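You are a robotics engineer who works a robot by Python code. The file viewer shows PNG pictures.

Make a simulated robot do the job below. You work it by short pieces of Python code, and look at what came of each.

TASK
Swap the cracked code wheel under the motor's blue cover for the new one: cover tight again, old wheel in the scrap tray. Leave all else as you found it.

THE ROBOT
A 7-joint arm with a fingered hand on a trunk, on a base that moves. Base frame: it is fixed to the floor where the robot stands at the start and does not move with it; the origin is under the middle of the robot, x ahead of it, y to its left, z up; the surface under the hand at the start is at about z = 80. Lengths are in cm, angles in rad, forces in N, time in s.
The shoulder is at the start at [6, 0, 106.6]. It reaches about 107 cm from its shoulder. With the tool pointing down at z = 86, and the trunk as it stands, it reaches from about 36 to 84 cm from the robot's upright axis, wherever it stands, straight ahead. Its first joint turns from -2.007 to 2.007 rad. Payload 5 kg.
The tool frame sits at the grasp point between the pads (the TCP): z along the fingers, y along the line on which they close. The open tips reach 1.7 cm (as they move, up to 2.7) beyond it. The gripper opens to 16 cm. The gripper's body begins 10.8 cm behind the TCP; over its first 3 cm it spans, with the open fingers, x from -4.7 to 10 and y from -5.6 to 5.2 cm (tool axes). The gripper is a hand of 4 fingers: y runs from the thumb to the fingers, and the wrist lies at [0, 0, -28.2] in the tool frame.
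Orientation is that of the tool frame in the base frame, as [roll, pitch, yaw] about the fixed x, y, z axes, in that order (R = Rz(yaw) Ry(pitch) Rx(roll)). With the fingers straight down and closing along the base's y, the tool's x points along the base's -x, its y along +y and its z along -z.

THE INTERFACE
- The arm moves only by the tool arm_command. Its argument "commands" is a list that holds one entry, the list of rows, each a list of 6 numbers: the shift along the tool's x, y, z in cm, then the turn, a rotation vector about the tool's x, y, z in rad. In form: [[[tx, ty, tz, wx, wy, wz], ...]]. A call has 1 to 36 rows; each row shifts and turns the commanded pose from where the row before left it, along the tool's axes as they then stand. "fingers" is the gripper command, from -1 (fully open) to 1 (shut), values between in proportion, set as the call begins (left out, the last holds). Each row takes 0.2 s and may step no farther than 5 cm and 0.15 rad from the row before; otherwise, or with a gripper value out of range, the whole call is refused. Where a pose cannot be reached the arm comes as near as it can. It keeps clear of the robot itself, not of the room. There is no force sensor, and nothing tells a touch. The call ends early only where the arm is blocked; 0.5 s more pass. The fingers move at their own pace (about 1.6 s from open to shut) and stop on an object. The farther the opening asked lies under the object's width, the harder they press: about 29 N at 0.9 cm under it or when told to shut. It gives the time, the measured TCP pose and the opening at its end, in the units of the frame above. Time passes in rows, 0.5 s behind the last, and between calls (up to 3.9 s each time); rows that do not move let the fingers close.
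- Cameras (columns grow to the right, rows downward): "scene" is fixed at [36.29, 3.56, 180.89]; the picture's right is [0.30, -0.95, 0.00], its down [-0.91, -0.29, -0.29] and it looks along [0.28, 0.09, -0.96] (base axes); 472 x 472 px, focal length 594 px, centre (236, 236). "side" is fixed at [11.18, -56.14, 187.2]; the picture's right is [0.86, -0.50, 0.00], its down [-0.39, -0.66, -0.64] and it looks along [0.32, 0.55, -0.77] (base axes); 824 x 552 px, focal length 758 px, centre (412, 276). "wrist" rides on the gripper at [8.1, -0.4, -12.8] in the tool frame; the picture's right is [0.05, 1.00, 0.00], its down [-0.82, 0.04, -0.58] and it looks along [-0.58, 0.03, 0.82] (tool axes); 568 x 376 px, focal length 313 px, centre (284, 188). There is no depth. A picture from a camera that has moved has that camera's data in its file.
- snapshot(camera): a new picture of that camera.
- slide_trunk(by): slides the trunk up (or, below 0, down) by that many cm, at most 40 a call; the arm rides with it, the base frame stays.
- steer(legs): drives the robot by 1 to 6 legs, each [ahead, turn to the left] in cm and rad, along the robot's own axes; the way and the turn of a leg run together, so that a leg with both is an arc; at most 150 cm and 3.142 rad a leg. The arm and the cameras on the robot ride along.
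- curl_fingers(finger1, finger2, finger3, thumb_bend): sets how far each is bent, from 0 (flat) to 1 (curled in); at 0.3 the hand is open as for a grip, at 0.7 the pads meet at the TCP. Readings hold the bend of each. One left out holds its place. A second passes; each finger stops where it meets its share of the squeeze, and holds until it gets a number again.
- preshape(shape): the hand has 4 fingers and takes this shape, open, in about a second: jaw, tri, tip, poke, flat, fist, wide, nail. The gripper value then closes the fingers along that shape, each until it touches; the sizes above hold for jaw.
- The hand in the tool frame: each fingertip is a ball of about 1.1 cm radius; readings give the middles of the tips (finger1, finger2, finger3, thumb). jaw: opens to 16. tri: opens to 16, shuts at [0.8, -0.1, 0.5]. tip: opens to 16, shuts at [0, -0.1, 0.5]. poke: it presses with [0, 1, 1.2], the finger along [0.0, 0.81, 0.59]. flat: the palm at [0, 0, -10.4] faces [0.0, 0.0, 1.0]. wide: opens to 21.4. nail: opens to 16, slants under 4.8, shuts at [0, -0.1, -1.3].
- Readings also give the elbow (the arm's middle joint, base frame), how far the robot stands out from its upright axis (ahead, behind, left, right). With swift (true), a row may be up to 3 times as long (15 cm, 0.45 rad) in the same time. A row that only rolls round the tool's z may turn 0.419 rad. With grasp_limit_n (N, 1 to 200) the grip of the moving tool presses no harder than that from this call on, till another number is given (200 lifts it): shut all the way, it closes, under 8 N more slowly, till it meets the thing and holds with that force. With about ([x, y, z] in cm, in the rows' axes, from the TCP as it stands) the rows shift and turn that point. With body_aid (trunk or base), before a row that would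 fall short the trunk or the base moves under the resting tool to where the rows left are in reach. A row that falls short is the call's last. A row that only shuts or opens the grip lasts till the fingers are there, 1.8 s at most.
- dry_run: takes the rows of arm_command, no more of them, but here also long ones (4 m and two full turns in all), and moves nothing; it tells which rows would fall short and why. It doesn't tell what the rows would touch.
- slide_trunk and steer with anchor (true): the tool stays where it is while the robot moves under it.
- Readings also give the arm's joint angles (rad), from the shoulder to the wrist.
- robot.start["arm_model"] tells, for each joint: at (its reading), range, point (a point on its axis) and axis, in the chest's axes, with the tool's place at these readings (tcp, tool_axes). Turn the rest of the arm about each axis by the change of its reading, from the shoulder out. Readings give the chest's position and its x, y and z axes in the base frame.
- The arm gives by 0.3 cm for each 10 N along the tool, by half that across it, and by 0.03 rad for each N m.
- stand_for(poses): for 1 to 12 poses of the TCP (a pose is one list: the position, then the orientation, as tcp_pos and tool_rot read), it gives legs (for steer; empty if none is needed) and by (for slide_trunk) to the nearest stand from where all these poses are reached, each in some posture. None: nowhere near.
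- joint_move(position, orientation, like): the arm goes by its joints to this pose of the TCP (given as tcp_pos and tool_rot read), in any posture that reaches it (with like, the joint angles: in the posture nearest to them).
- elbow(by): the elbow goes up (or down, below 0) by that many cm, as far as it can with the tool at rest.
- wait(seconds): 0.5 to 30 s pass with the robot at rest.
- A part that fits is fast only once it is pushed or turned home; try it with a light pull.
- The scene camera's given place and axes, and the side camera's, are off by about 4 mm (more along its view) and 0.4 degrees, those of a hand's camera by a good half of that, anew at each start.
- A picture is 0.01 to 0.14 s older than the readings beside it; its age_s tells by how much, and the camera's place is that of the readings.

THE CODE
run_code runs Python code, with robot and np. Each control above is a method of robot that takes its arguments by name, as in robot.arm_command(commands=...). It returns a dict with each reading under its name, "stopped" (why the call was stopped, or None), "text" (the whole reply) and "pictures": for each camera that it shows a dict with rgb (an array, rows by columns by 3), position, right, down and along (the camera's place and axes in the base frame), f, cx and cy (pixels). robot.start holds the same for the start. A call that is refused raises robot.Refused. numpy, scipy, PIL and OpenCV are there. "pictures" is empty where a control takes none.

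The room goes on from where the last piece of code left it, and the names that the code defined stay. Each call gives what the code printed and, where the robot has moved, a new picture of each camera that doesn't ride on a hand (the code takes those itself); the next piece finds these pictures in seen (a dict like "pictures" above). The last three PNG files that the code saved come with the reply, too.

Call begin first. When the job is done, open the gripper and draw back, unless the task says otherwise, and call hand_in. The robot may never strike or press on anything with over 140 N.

Request:
begin()

```text
The code runs in /workdir/runs/start0.
t: 0.0
tcp_pos: [49.74, 29.61, 104.79]
tool_rot: [-3.142, 0.0, 3.141]
gripper_width: 16.0
shape: jaw
bend: [0.3, 0.3, 0.3, 0.3]
fingertips: [[2.99, 9.03, 0.73], [0.02, 8.97, 0.65], [-2.99, 8.99, 0.69], [0.01, -9.2, 0.41]]
joint angles: [-0.346, 0.291, 0.307, 1.639, -0.51, 1.45, -1.316]
elbow: [19.64, 6.09, 142.47]
trunk travel left (down, up): [-67.5, 31.5]
robot x, y, heading: [0.16, -0.08, 0.001]
stands out: [55.2, 30.2, 39.9, 34.5]
chest position: [-0.09, 0.16, 106.61]
chest axes: [[1.0, 0.0, 0.0], [0.0, 1.0, -0.0001], [0.0, 0.0001, 1.0]]
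at 0 s; pictures: scene, side
```

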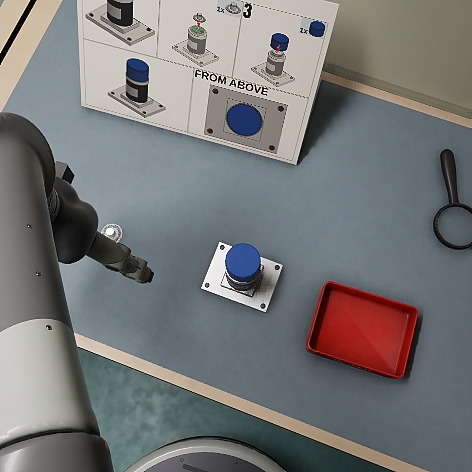

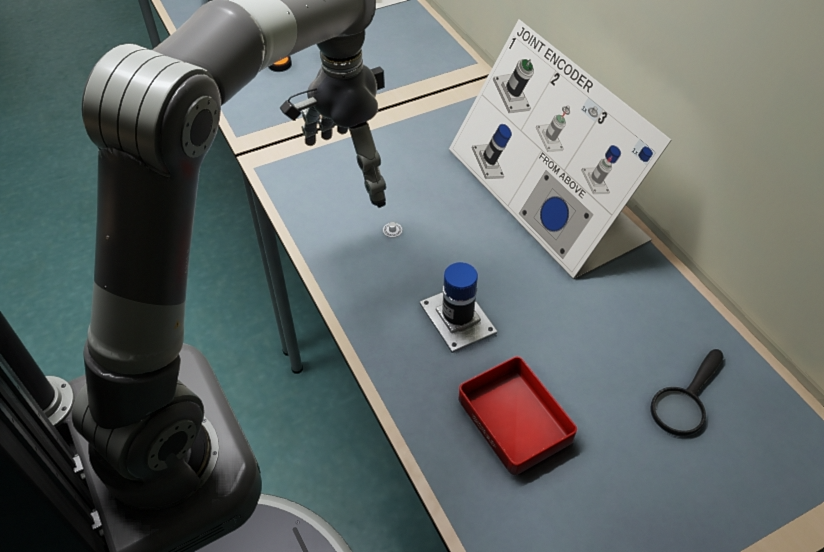

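```python
from PIL import Image
import cv2, json
s=robot.start
for k,v in s.items():
    if k not in('pictures','text'): print(k, v)
for c,p in s['pictures'].items():
    print(c,{k:v for k,v in p.items() if k!='rgb'})
r=robot.snapshot(camera='wrist')
print(r['text'])
p=r['pictures']['wrist']; print({k:v for k,v in p.items() if k!='rgb'})
def save(rgb,name,box=None,sc=2):
    im=Image.fromarray(np.asarray(rgb).astype(np.uint8))
    if box: im=im.crop(box)
    im=im.resize((int(im.width*sc),int(im.height*sc)),Image.LANCZOS)
    im.save(name)
save(p['rgb'],'w.png',sc=2)
save(s['pictures']['side']['rgb'],'a.png',(440,10,690,290),4)
save(s['pictures']['scene']['rgb'],'b.png',(70,0,350,180),4)
```

```text
stopped None
t 0.0
tcp_pos [49.74, 29.61, 104.79]
tool_rot [-3.142, 0.0, 3.141]
gripper_width 16.0
shape jaw
bend [0.3, 0.3, 0.3, 0.3]
fingertips [[2.99, 9.03, 0.73], [0.02, 8.97, 0.65], [-2.99, 8.99, 0.69], [0.01, -9.2, 0.41]]
joint angles [-0.346, 0.291, 0.307, 1.639, -0.51, 1.45, -1.316]
elbow [19.64, 6.09, 142.47]
trunk travel left (down, up) [-67.5, 31.5]
robot x, y, heading [0.16, -0.08, 0.001]
stands out [55.2, 30.2, 39.9, 34.5]
chest position [-0.09, 0.16, 106.61]
chest axes [[1.0, 0.0, 0.0], [0.0, 1.0, -0.0001], [0.0, 0.0001, 1.0]]
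arm_model {'at': [-0.3461, 0.29199, 0.30648, 1.63956, -0.50999, 1.45107, -1.31633], 'range': [[-1.95477, 1.95477], [-0.31416, 2.70526], [-2.56563, 2.56563], [0.03491, 2.56563], [-2.86234, 2.86234], [-2.86234, 2.86234], [-3.00197, 3.00197]], 'point': [[6.0, -0.01, -9.99], [6.0, -0.02, 0.01], [9.14, 1.12, 11.12], [19.46, 6.11, 35.97], [30.0, 14.02, 35.4], [49.67, 29.67, 26.33], [49.67, 29.67, 19.33]], 'axis': [[0.0, 0.0001, -1.0], [-0.3393, 0.9407, 0.0001], [0.2708, 0.0976, 0.9577], [-0.5953, 0.7988, 0.087], [0.7361, 0.5856, -0.3396], [-0.2179, 0.8381, -0.5001], [0.0001, 0.0001, -1.0]], 'slides': [False, False, False, False, False, False, False], 'tcp': [49.68, 29.68, -1.85], 'tool_axes': [[-1.0, 0.0001, -0.0001], [0.0001, 1.0, 0.0001], [0.0001, 0.0001, -1.0]]}
scene {'position': array([ 36.29,   3.56, 180.89]), 'right': array([ 0.3   , -0.9539,  0.    ]), 'down': array([-0.9132, -0.2872, -0.2892]), 'along': array([ 0.2759,  0.0868, -0.9573]), 'f': 594.2, 'cx': 236.0, 'cy': 236.0, 'age_s': 0.12}
wrist {'position': array([ 41.57,  29.29, 117.52]), 'right': array([-0.0526,  0.9986,  0.0015]), 'down': array([0.8159, 0.0422, 0.5767]), 'along': array([ 0.5758,  0.0316, -0.817 ]), 'f': 313.0, 'cx': 284.0, 'cy': 188.0, 'age_s': 0.107}
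side {'position': array([ 11.18, -56.14, 187.2 ]), 'right': array([ 0.8636, -0.5042,  0.    ]), 'down': array([-0.3866, -0.662 , -0.6421]), 'along': array([ 0.3238,  0.5545, -0.7666]), 'f': 758.3, 'cx': 412.0, 'cy': 276.0, 'age_s': 0.114}
taken
{'position': array([ 41.57,  29.29, 117.52]), 'right': array([-0.0526,  0.9986,  0.0015]), 'down': array([0.8159, 0.0422, 0.5767]), 'along': array([ 0.5758,  0.0316, -0.817 ]), 'f': 313.0, 'cx': 284.0, 'cy': 188.0, 'age_s': 0.107}
at 0 s; pictures: w.png, a.png, b.png
```

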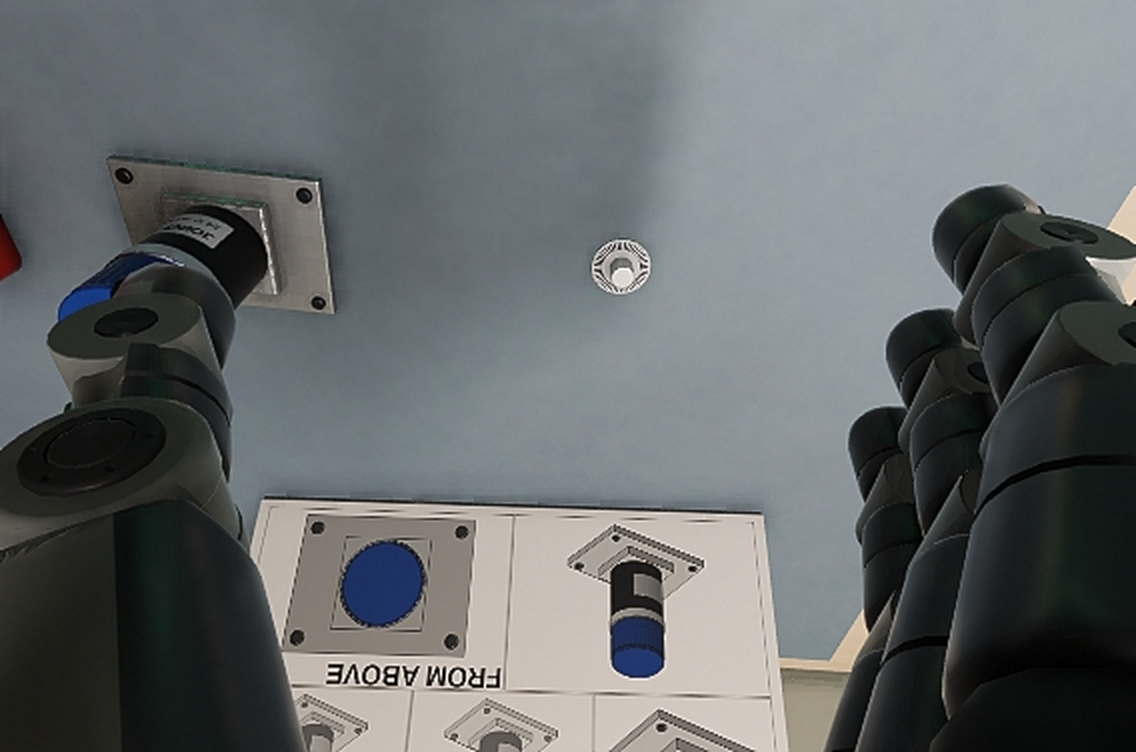

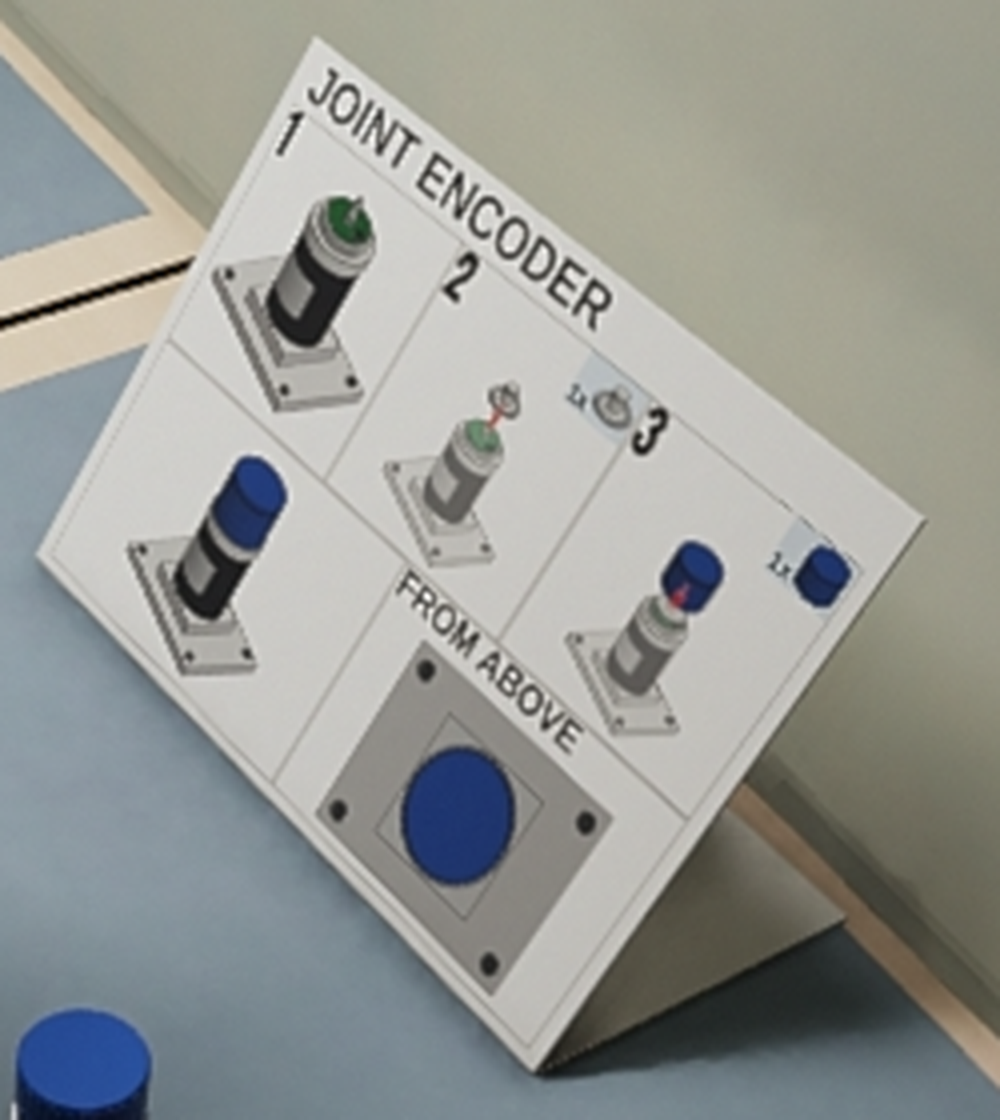

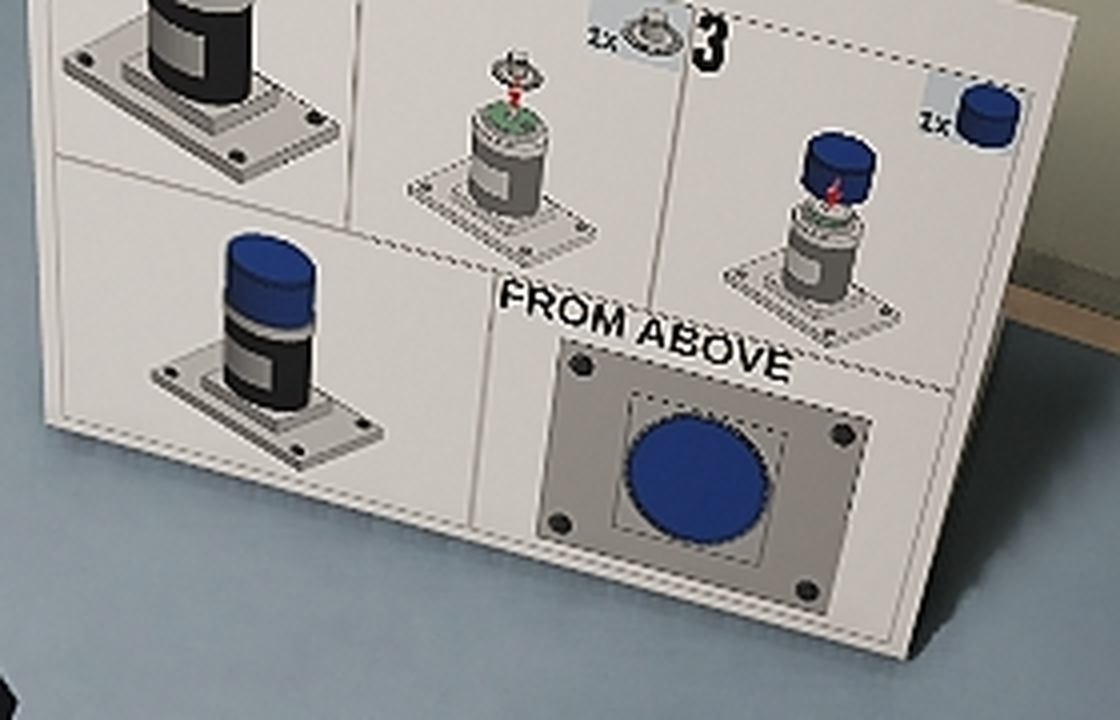

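```python
from scipy.spatial.transform import Rotation as Rot
np.set_printoptions(precision=3,suppress=True,linewidth=150)
def ray(p,u,v):
    d=np.array(p['along'])+np.array(p['right'])*(u-p['cx'])/p['f']+np.array(p['down'])*(v-p['cy'])/p['f']
    return np.array(p['position']),d/np.linalg.norm(d)
def onz(p,u,v,z):
    o,d=ray(p,u,v); return o+d*(z-o[2])/d[2]
def proj(p,X):
    d=np.array(X)-np.array(p['position']); z=d@np.array(p['along'])
    return np.stack([p['cx']+p['f']*(d@np.array(p['right']))/z,p['cy']+p['f']*(d@np.array(p['down']))/z],-1)
def tri(obs):
    A=np.zeros((3,3));b=np.zeros(3)
    for p,u,v in obs:
        o,d=ray(p,u,v);M=np.eye(3)-np.outer(d,d);A+=M;b+=M@o
    X=np.linalg.solve(A,b)
    return X,[np.round(proj(p,X)-[u,v],1) for p,u,v in obs]
S0=s['pictures']['scene'];D0=s['pictures']['side'];W0=p
print('cap top',tri([(S0,243,260),(D0,461,275)]))
print('wheel',tri([(S0,112,234),(D0,392.5,230),(W0,310.5,133)]))
print('plate corner', tri([(S0,220,241),(D0,457,286)]))
print('plate corner', tri([(S0,201,288),(D0,420,302),(W0,161,89)]))
print('plate corner', tri([(S0,266,311),(D0,453,349),(W0,54,78)]))
print('plate corner', tri([(S0,283,264),(D0,497,331)]))
for a,b in [((327,281),(519,356)),((420,309),(578,428)),((404,380),(515,473)),((306,349),(458,388))]:
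    print('tray',tri([(S0,*a),(D0,*b)]))
for a,b in [((82,106),(449,150)),((297,164),(575,278)),((339,4),(671,140))]:
    print('card',tri([(S0,*a),(D0,*b)]))
save(D0['rgb'],'a.png',(370,200,530,360),6)
save(S0['rgb'],'b.png',(190,220,300,330),8)
save(W0['rgb'],'w.png',(280,105,340,165),12)
```

```text
cap top (array([58.814,  9.466, 91.124]), [array([ 0.2, -0.3]), array([-0.3,  0.1])])
wheel (array([59.272, 33.857, 79.499]), [array([ 0.7, -0.1]), array([-0.2, -0.2]), array([ 0.5, -0.1])])
plate corner (array([63.167, 15.373, 79.567]), [array([-2.1,  2.7]), array([ 3.2, -0.9])])
plate corner (array([54.452, 15.421, 80.162]), [array([1., 1.]), array([-0.8, -0.2]), array([1.3, 2. ])])
plate corner (array([53.797,  3.548, 80.747]), [array([1.1, 1.6]), array([-1.4, -0. ]), array([2.1, 3.7])])
plate corner (array([63.039,  3.326, 79.741]), [array([ 0. , -0.1]), array([-0.1, -0. ])])
tray (array([61.586, -4.558, 83.159]), [array([ 0.3, -0.4]), array([-0.4,  0.1])])
tray (array([ 61.343, -20.243,  84.01 ]), [array([ 0. , -0.1]), array([-0.1, -0. ])])
tray (array([ 49.663, -20.738,  81.923]), [array([-0.3,  0.3]), array([ 0.4, -0.1])])
tray (array([49.811, -4.296, 82.493]), [array([ 0.6, -0.8]), array([-0.9,  0.2])])
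card (array([81.674, 48.779, 79.004]), [array([ 0.1, -0.2]), array([-0.1,  0. ])])
card (array([82.264,  6.122, 79.575]), [array([ 0.4, -0.6]), array([-0.6,  0.2])])
card (array([ 97.264,   6.548, 105.687]), [array([ 0. , -0.1]), array([-0.,  0.])])
at 0 s; pictures: a.png, b.png, w.png
```

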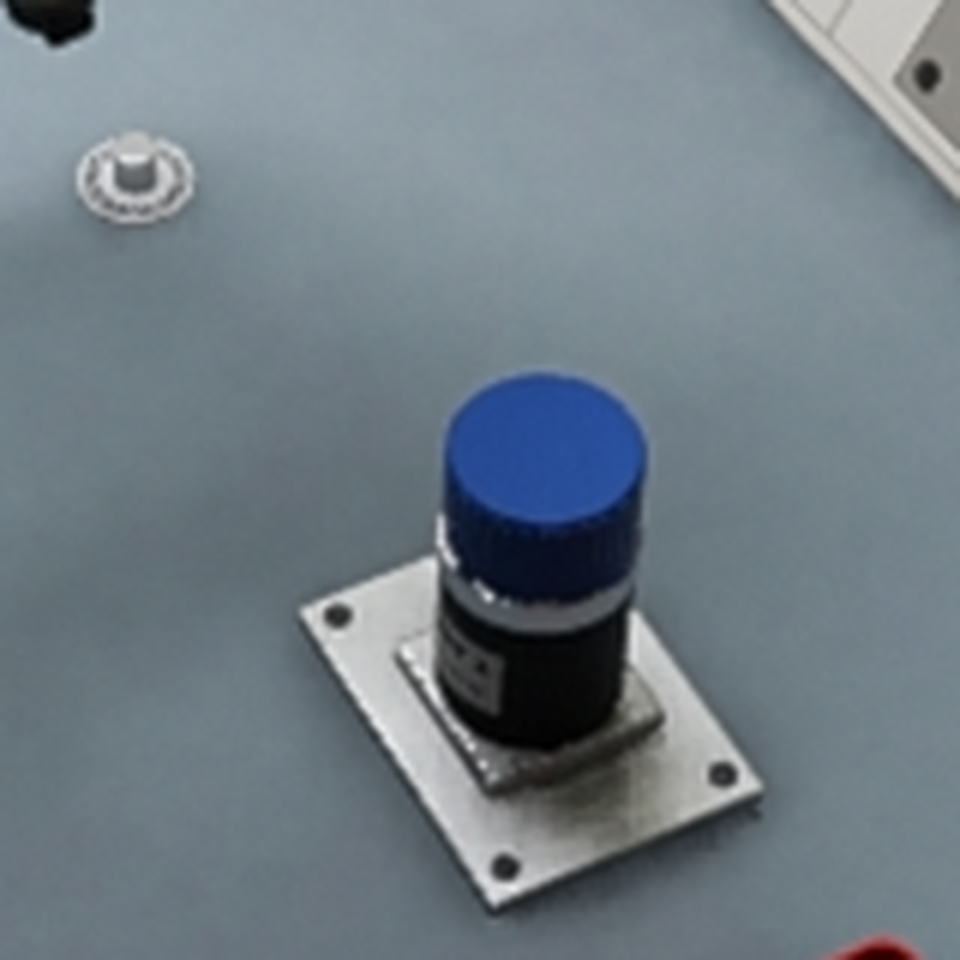

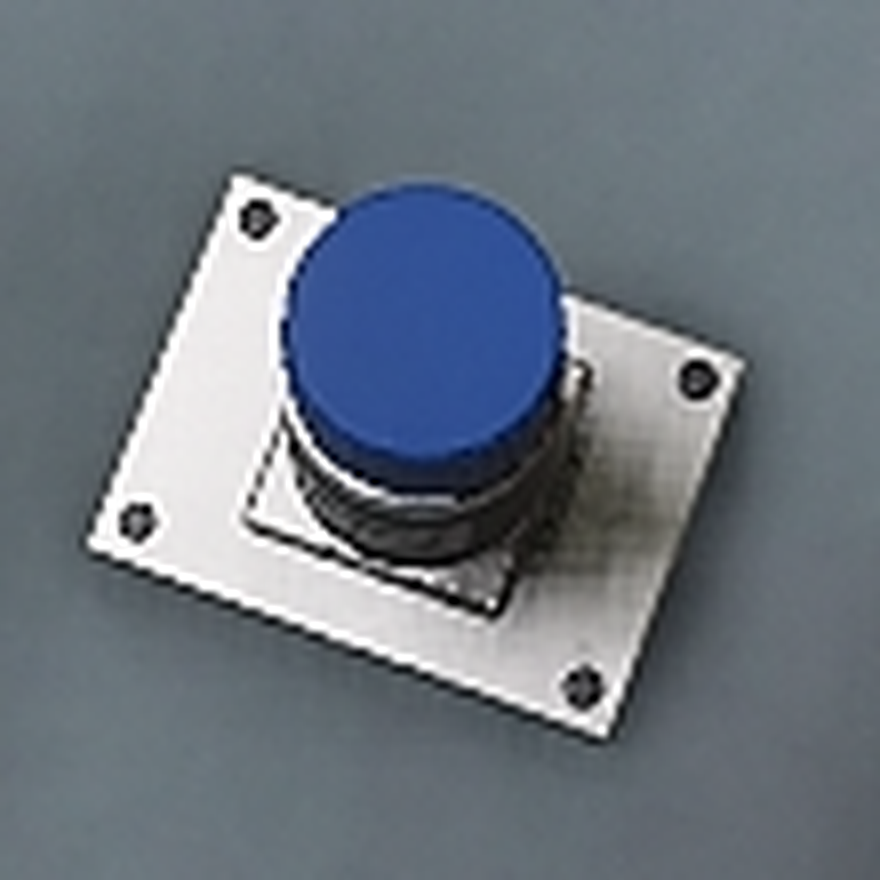

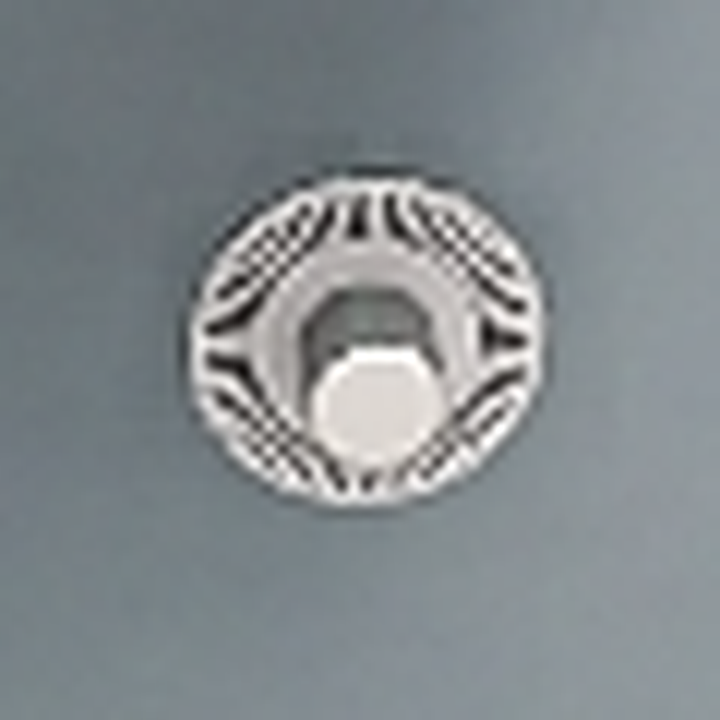

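```python
ST={'r':robot.start}
def Rm(r): return Rot.from_euler('xyz',r['tool_rot']).as_matrix()
def cur():
    r=ST['r']; return np.array(r['tcp_pos'],float),Rm(r)
def Rdown(yaw=0.0):
    # yaw about base z, 0 = start orientation
    return Rot.from_euler('z',yaw).as_matrix()@np.diag([-1.,1,-1])
def yaw_of(R):
    return np.arctan2(-R[1,0],-R[0,0])
def show(r):
    R=Rm(r)
    print('t',r['t'],'pos',r['tcp_pos'],'yaw %.3f'%yaw_of(R),'zax',R[:,2],'w',r['gripper_width'],'stop',r['stopped'])
    print('   q',r['joint angles'],'bend',r['bend'],'\n   tips',r['fingertips'])
def upd(r,v=True):
    ST['r']=r
    if v: show(r)
    return r
def rows_between(p0,R0,p1,R1,step=3.0,rstep=0.14,nmin=1):
    rv=Rot.from_matrix(R0.T@R1).as_rotvec()
    n=int(max(nmin,np.ceil(np.linalg.norm(p1-p0)/step),np.ceil(np.linalg.norm(rv)/rstep)))
    rows=[];R=R0.copy()
    for i in range(n):
        rows.append(list(R.T@((p1-p0)/n))+list(rv/n))
        R=R@Rot.from_rotvec(rv/n).as_matrix()
    return [[float(x) for x in r] for r in rows]
def go(p1,R1=None,step=3.0,rstep=0.14,v=True,**kw):
    p0,R0=cur()
    if R1 is None: R1=R0
    rows=rows_between(p0,R0,np.array(p1,float),R1,step,rstep)
    for i in range(0,len(rows),36):
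        r=robot.arm_command(commands=[rows[i:i+36]],**kw)
        upd(r,False)
        if r['stopped']: break
    if v: show(r)
    return r
def snap(c='wrist'):
    return robot.snapshot(camera=c)['pictures'][c]
V=[]
def wsnap():
    p=snap(); p=dict(p); p['tcp'],p['R']=cur(); V.append(p); return p
wsnap()
r=go([56,9.5,105],Rdown(0))
print(r['text'])
p=wsnap(); save(p['rgb'],'w.png',sc=2)
```

```text
t 2.1 pos [55.99, 9.68, 104.97] yaw -0.001 zax [ 0.     0.002 -1.   ] w 16.0 stop None
   q [-0.04, 0.234, 0.175, 1.702, -0.45, 1.431, -1.756] bend [0.3, 0.3, 0.3, 0.3] 
   tips [[2.94, 9.02, 0.55], [-0.05, 9.03, 0.56], [-3.01, 9.07, 0.59], [0.01, -9.2, 0.41]]
t: 2.1
tcp_pos: [55.99, 9.68, 104.97]
tool_rot: [3.14, 0.0, 3.141]
gripper_width: 16.0
shape: jaw
bend: [0.3, 0.3, 0.3, 0.3]
fingertips: [[2.94, 9.02, 0.55], [-0.05, 9.03, 0.56], [-3.01, 9.07, 0.59], [0.01, -9.2, 0.41]]
joint angles: [-0.04, 0.234, 0.175, 1.702, -0.45, 1.431, -1.756]
elbow: [18.78, 1.1, 143.62]
joints allow a turn about the tool's z of: [4.887, -1.222]
trunk travel left (down, up): [-67.5, 31.5]
robot x, y, heading: [0.16, -0.08, 0.001]
stands out: [61.2, 30.2, 34.5, 34.5]
chest position: [-0.09, 0.17, 106.61]
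chest axes: [[1.0, 0.0, 0.0], [0.0, 1.0, -0.0003], [0.0, 0.0003, 1.0]]
at 2 s; pictures: scene, side, w.png
```

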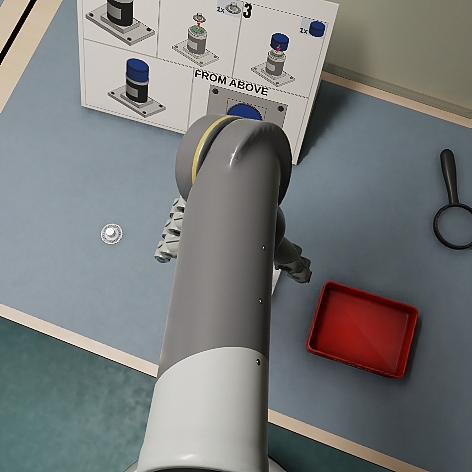

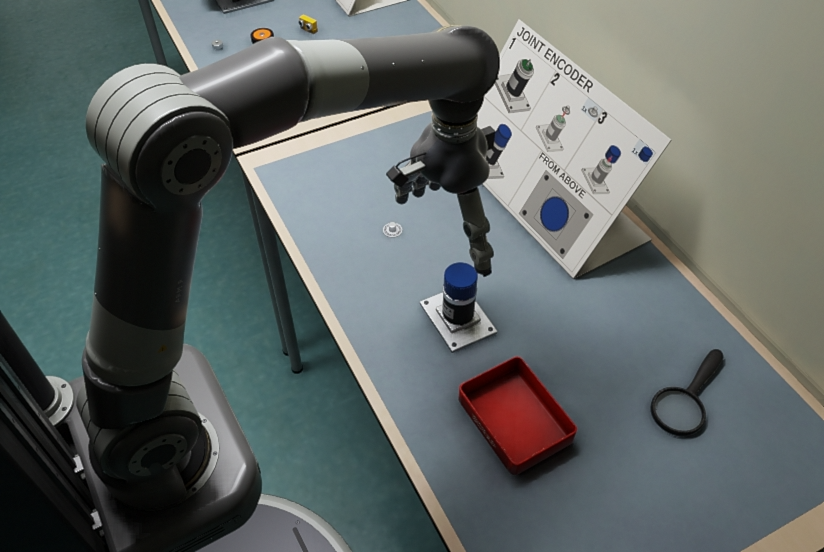

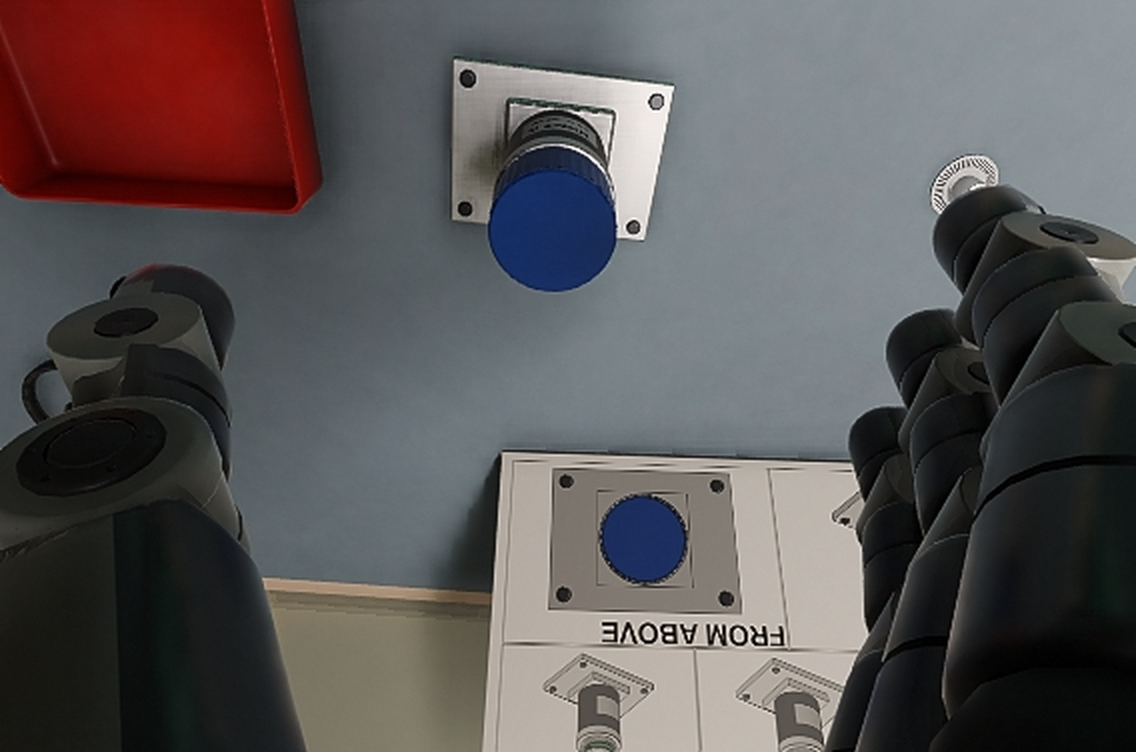

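```python
Rt=Rot.from_euler('y',-0.45).as_matrix()@Rdown(0)
print(Rt[:,2])
go([62,27,108],Rdown(0))
r=go([72,27,106],Rt)
p=snap(); save(p['rgb'][::-1,::-1],'w.png',sc=2.5)
```

```text
[ 0.435  0.    -0.9  ]
t 4.0 pos [61.93, 26.88, 108.14] yaw -0.003 zax [-0.002 -0.002 -1.   ] w 16.0 stop None
   q [-0.302, 0.531, 0.232, 1.201, -0.642, 1.712, -1.571] bend [0.3, 0.3, 0.3, 0.3] 
   tips [[2.94, 9.02, 0.55], [-0.05, 9.03, 0.56], [-3.01, 9.07, 0.59], [0.01, -9.2, 0.41]]
t 5.3 pos [71.98, 27.16, 105.94] yaw -0.001 zax [ 0.434  0.007 -0.901] w 16.0 stop None
   q [-0.332, 0.487, 0.19, 1.388, -0.651, 1.051, -1.194] bend [0.3, 0.3, 0.3, 0.3] 
   tips [[2.94, 9.02, 0.55], [-0.05, 9.03, 0.56], [-3.01, 9.07, 0.59], [0.01, -9.2, 0.41]]
at 5 s; pictures: scene, side, w.png
```

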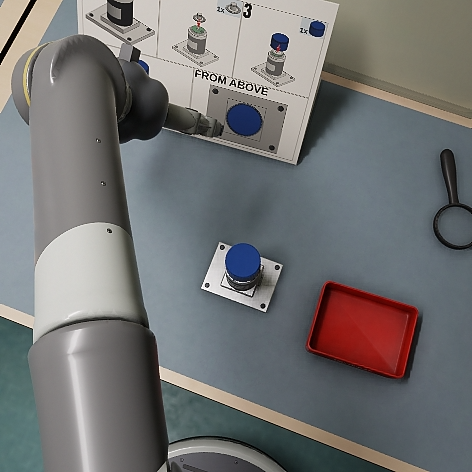

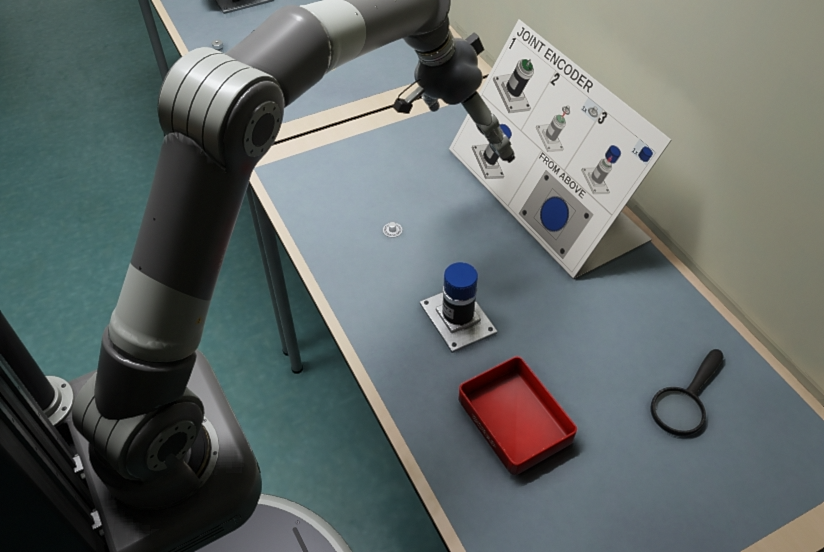

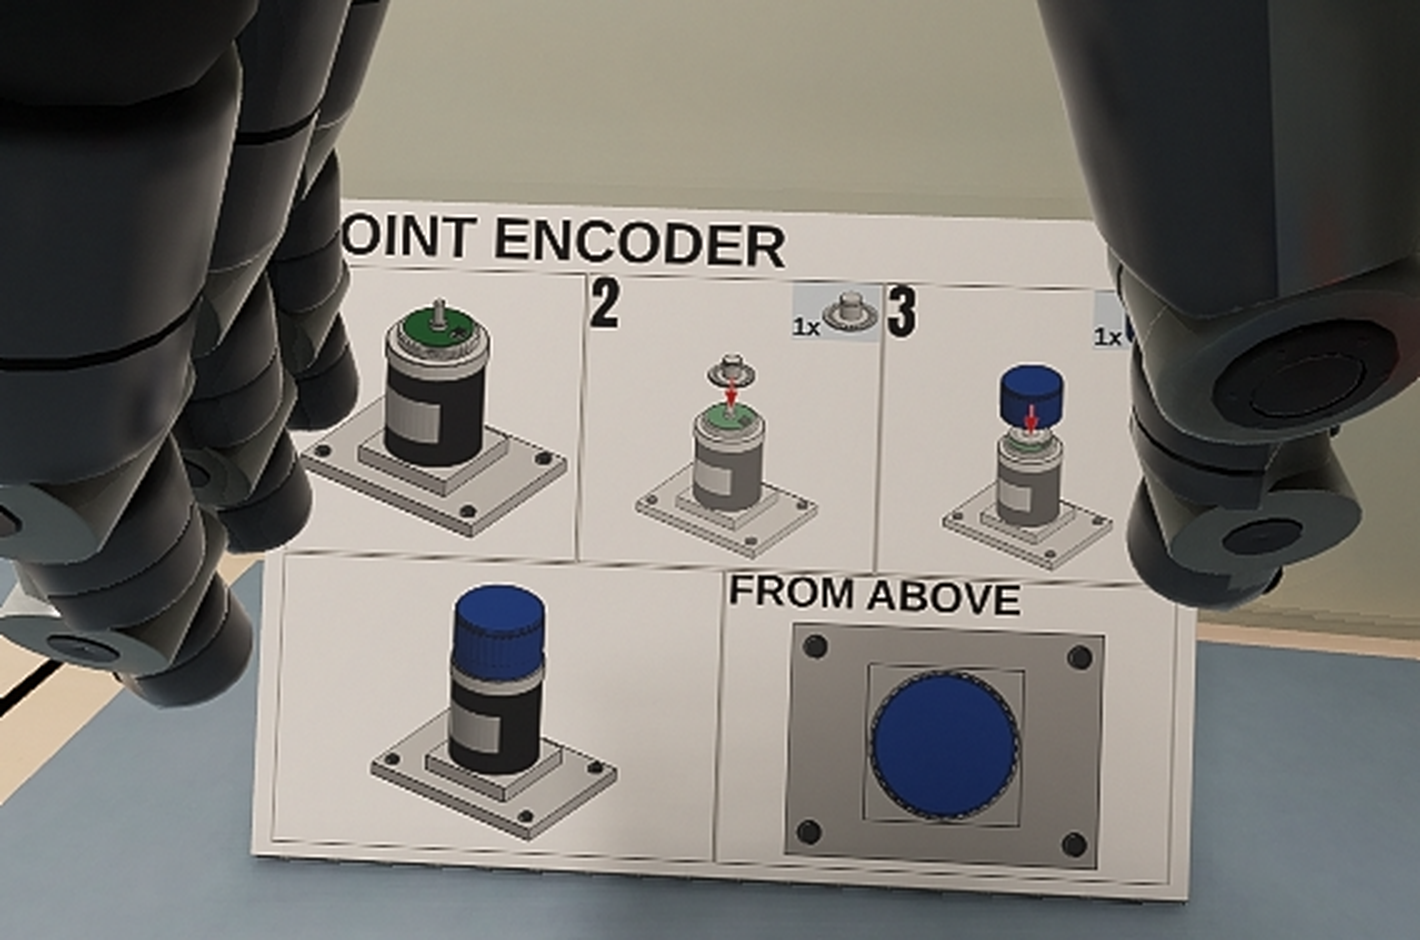

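```python
go([60,20,108],Rdown(0),v=False)
def goy(p1,yaw1,yaw0=None,step=3.0,rstep=0.14,v=True,settle=0,**kw):
    # tool straight down; unwrapped yaw
    p0,R0=cur()
    y0=yaw_of(R0); y0+=2*np.pi*np.round((ST.get('yaw',0)-y0)/(2*np.pi))
    p1=np.array(p1,float)
    n=int(max(1,np.ceil(np.linalg.norm(p1-p0)/step),np.ceil(abs(yaw1-y0)/rstep)))
    rows=[];pp,RR=p0,R0
    for i in range(1,n+1):
        pn=p0+(p1-p0)*i/n; Rn=Rdown(y0+(yaw1-y0)*i/n)
        rows.append([float(x) for x in list(RR.T@(pn-pp))+list(Rot.from_matrix(RR.T@Rn).as_rotvec())]); pp,RR=pn,Rn
    rows+=[[0.]*6]*settle
    for i in range(0,len(rows),36):
        r=robot.arm_command(commands=[rows[i:i+36]],**kw); upd(r,False)
        if r['stopped']: break
    ST['yaw']=yaw1
    if v: show(r)
    return r
ST['yaw']=0
ims=[]
for yaw,z in [(1.0,101),(0,97),(-1.0,101),(-1.57,97),(-2.3,101),(-3.14,97),(-3.9,101),(-4.6,97)]:
    r=goy([58.8,9.5,z],yaw,settle=2)
    r=upd(robot.wait(seconds=0.5),False); print(r['tcp_pos'],r['tool_rot'])
    p=wsnap(); ims.append(p['rgb'])
Image.fromarray(np.vstack([np.hstack(ims[i:i+2]) for i in range(0,8,2)])).save('w.png')
```

```text
t 8.9 pos [58.85, 9.33, 101.08] yaw 0.998 zax [-0.007 -0.005 -1.   ] w 16.0 stop None
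   q [0.099, 0.351, 0.344, 1.662, -0.52, 1.37, -2.677] bend [0.3, 0.3, 0.3, 0.3] 
   tips [[2.94, 9.02, 0.55], [-0.05, 9.03, 0.56], [-3.01, 9.07, 0.59], [0.01, -9.2, 0.41]]
[58.85, 9.32, 101.09] [3.14, -0.006, -2.146]
t 11.4 pos [58.81, 9.62, 97.14] yaw -0.002 zax [-0.    -0.004 -1.   ] w 16.0 stop None
   q [-0.026, 0.37, 0.188, 1.726, -0.422, 1.239, -1.67] bend [0.3, 0.3, 0.3, 0.3] 
   tips [[2.94, 9.02, 0.55], [-0.05, 9.03, 0.56], [-3.01, 9.07, 0.59], [0.01, -9.2, 0.41]]
[58.83, 9.61, 97.13] [-3.14, 0.001, -3.14]
t 14.0 pos [58.88, 9.29, 101.01] yaw -1.001 zax [-0.001  0.001 -1.   ] w 16.0 stop None
   q [-0.148, 0.332, 0.033, 1.67, -0.391, 1.346, -0.766] bend [0.3, 0.3, 0.3, 0.3] 
   tips [[2.94, 9.02, 0.55], [-0.05, 9.03, 0.56], [-3.01, 9.07, 0.59], [0.01, -9.2, 0.41]]
[58.86, 9.29, 100.98] [-3.139, -0.001, 2.143]
t 16.1 pos [58.69, 9.67, 96.96] yaw -1.573 zax [-0.002  0.001 -1.   ] w 16.0 stop None
   q [-0.223, 0.368, -0.054, 1.728, -0.318, 1.232, -0.173] bend [0.3, 0.3, 0.3, 0.3] 
   tips [[2.94, 9.02, 0.55], [-0.05, 9.03, 0.56], [-3.01, 9.07, 0.59], [0.01, -9.2, 0.41]]
[58.7, 9.68, 96.96] [-3.14, -0.001, 1.569]
t 18.3 pos [58.8, 9.37, 101.03] yaw -2.303 zax [ 0.     0.003 -1.   ] w 16.0 stop None
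   q [-0.318, 0.332, -0.176, 1.672, -0.316, 1.346, 0.478] bend [0.3, 0.3, 0.3, 0.3] 
   tips [[2.94, 9.02, 0.55], [-0.05, 9.03, 0.56], [-3.01, 9.07, 0.59], [0.01, -9.2, 0.41]]
[58.78, 9.36, 101.0] [-3.14, -0.002, 0.84]
t 20.8 pos [58.91, 9.45, 96.89] yaw -3.139 zax [ 0.002 -0.002 -1.   ] w 16.0 stop None
   q [-0.428, 0.386, -0.311, 1.723, -0.211, 1.241, 1.299] bend [0.3, 0.3, 0.3, 0.3] 
   tips [[2.94, 9.02, 0.55], [-0.05, 9.03, 0.56], [-3.01, 9.07, 0.59], [0.01, -9.2, 0.41]]
[58.92, 9.44, 96.88] [3.14, 0.0, 0.005]
t 23.0 pos [58.79, 9.61, 101.08] yaw 2.385 zax [ 0.004  0.001 -1.   ] w 16.0 stop None
   q [-0.579, 0.361, -0.501, 1.674, -0.195, 1.36, 1.974] bend [0.3, 0.3, 0.3, 0.3] 
   tips [[2.94, 9.02, 0.55], [-0.05, 9.03, 0.56], [-3.01, 9.07, 0.59], [0.01, -9.2, 0.41]]
[58.8, 9.6, 101.07] [-3.138, -0.002, -0.755]
t 25.3 pos [58.76, 9.39, 96.87] yaw 1.680 zax [ 0.001  0.    -1.   ] w 16.0 stop None
   q [-0.675, 0.431, -0.632, 1.728, -0.068, 1.265, 2.634] bend [0.3, 0.3, 0.3, 0.3] 
   tips [[2.94, 9.02, 0.55], [-0.05, 9.03, 0.56], [-3.01, 9.07, 0.59], [0.01, -9.2, 0.41]]
[58.77, 9.4, 96.86] [-3.141, 0.0, -1.462]
at 26 s; pictures: scene, side, w.png
```

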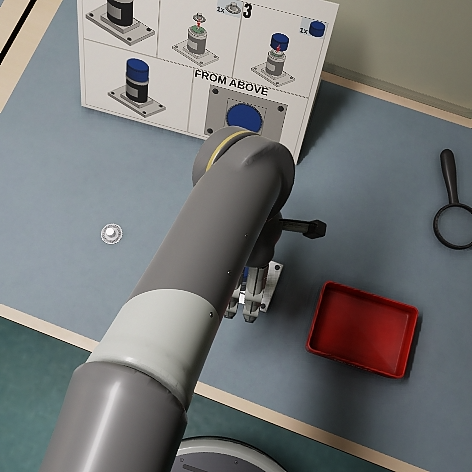

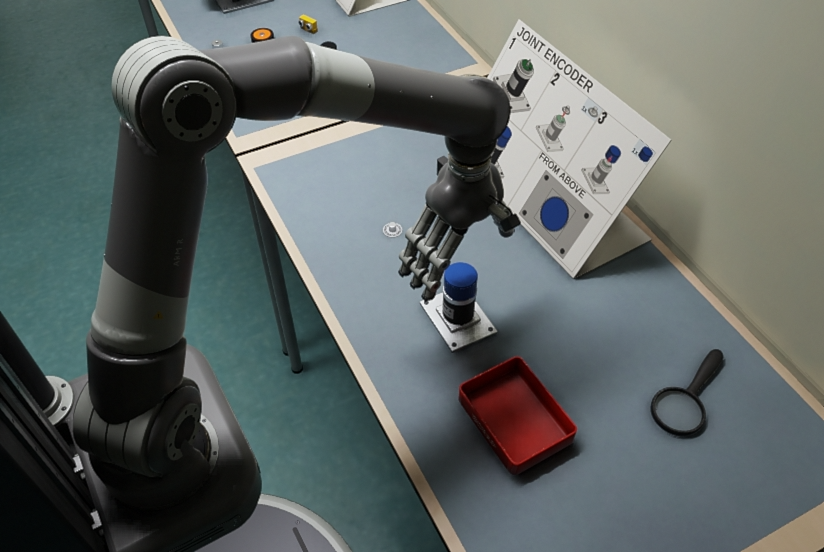

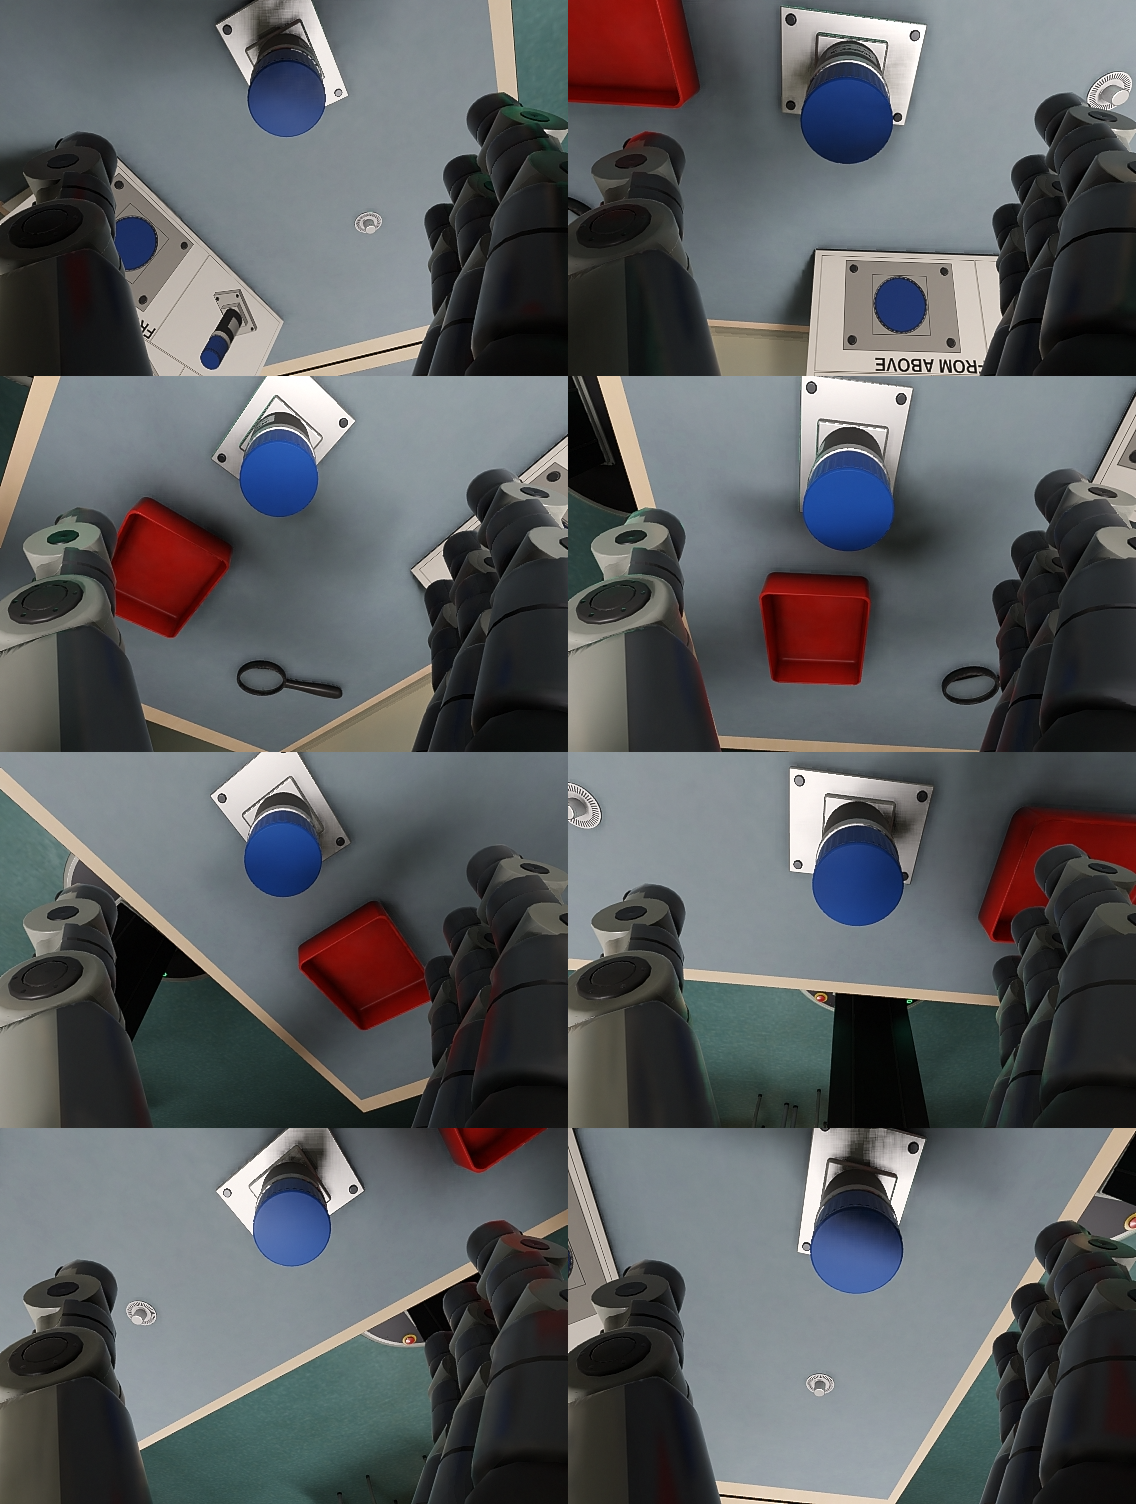

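```python
from scipy.optimize import least_squares
from scipy.ndimage import map_coordinates, gaussian_filter
for p in V:
    print(p['R'].T@(p['position']-p['tcp']), p['R'].T@p['along'], p['R'].T@p['right'])
def blueness(rgb):
    f=rgb.astype(float); return (f[...,2]-f[...,0])/(f.sum(-1)+30)
def cap_edges(p,C,Rr=2.8,angs=None,rng=8):
    # edge points of far half of the top rim
    b=gaussian_filter(blueness(p['rgb']),0.6)
    d=np.array(C)[:2]-p['position'][:2]; a0=np.arctan2(d[1],d[0])
    c=proj(p,C); out=[]
    for a in a0+(np.linspace(-1.45,1.45,25) if angs is None else angs):
        e=proj(p,np.array(C)+Rr*np.array([np.cos(a),np.sin(a),0])); n=(e-c)/np.linalg.norm(e-c)
        t=np.arange(-rng,rng,0.1); pts=e+t[:,None]*n
        val=map_coordinates(b,[pts[:,1]-0.5,pts[:,0]-0.5],order=1)
        g=gaussian_filter(np.gradient(val),5); i=np.argmin(g)
        out.append(pts[i])
    return np.array(out)
C0=np.array([58.8,9.5,91.1])
E={i:cap_edges(V[i],C0) for i in range(1,10)}
# bolts
B0=np.array([[54.9,14.5,80.2],[54.9,4.3,80.2],[62.3,4.3,80.2],[62.3,14.5,80.2]])
tiles=[]
for i in range(0,10):
    p=V[i]; im=cv2.resize(p['rgb'],None,fx=2,fy=2,interpolation=cv2.INTER_CUBIC)
    for e in E.get(i,[]): cv2.circle(im,(int(e[0]*2),int(e[1]*2)),1,(255,255,0),-1)
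    for b in proj(p,B0): cv2.circle(im,(int(b[0]*2),int(b[1]*2)),2,(255,0,0),-1)
    tiles.append(im[0:380,380:760] if i else im[0:380,0:380])
Image.fromarray(np.vstack([np.hstack(tiles[0:4]),np.hstack(tiles[4:8]),np.hstack(tiles[8:10]+tiles[8:10])])).save('w.png')
```

```text
[  8.17  -0.32 -12.73] [-0.576  0.032  0.817] [ 0.053  0.999 -0.001]
[  8.19   -0.524 -12.821] [-0.577  0.032  0.816] [ 0.052  0.999 -0.002]
[  8.053  -0.49  -12.853] [-0.573  0.032  0.819] [ 0.053  0.999 -0.002]
[  8.268  -0.657 -12.787] [-0.576  0.029  0.817] [0.052 0.999 0.001]
[  8.282  -0.536 -12.81 ] [-0.576  0.031  0.817] [ 0.052  0.999 -0.001]
[  7.972  -0.484 -12.641] [-0.578  0.029  0.816] [ 0.05   0.999 -0.   ]
[  8.179  -0.453 -12.813] [-0.578  0.032  0.815] [ 0.052  0.999 -0.002]
[  8.002  -0.41  -12.831] [-0.578  0.027  0.816] [0.049 0.999 0.001]
[  8.056  -0.325 -12.793] [-0.578  0.03   0.816] [0.052 0.999 0.   ]
[  8.001  -0.23  -12.79 ] [-0.576  0.03   0.817] [ 0.05   0.999 -0.001]
at 26 s; pictures: w.png
```

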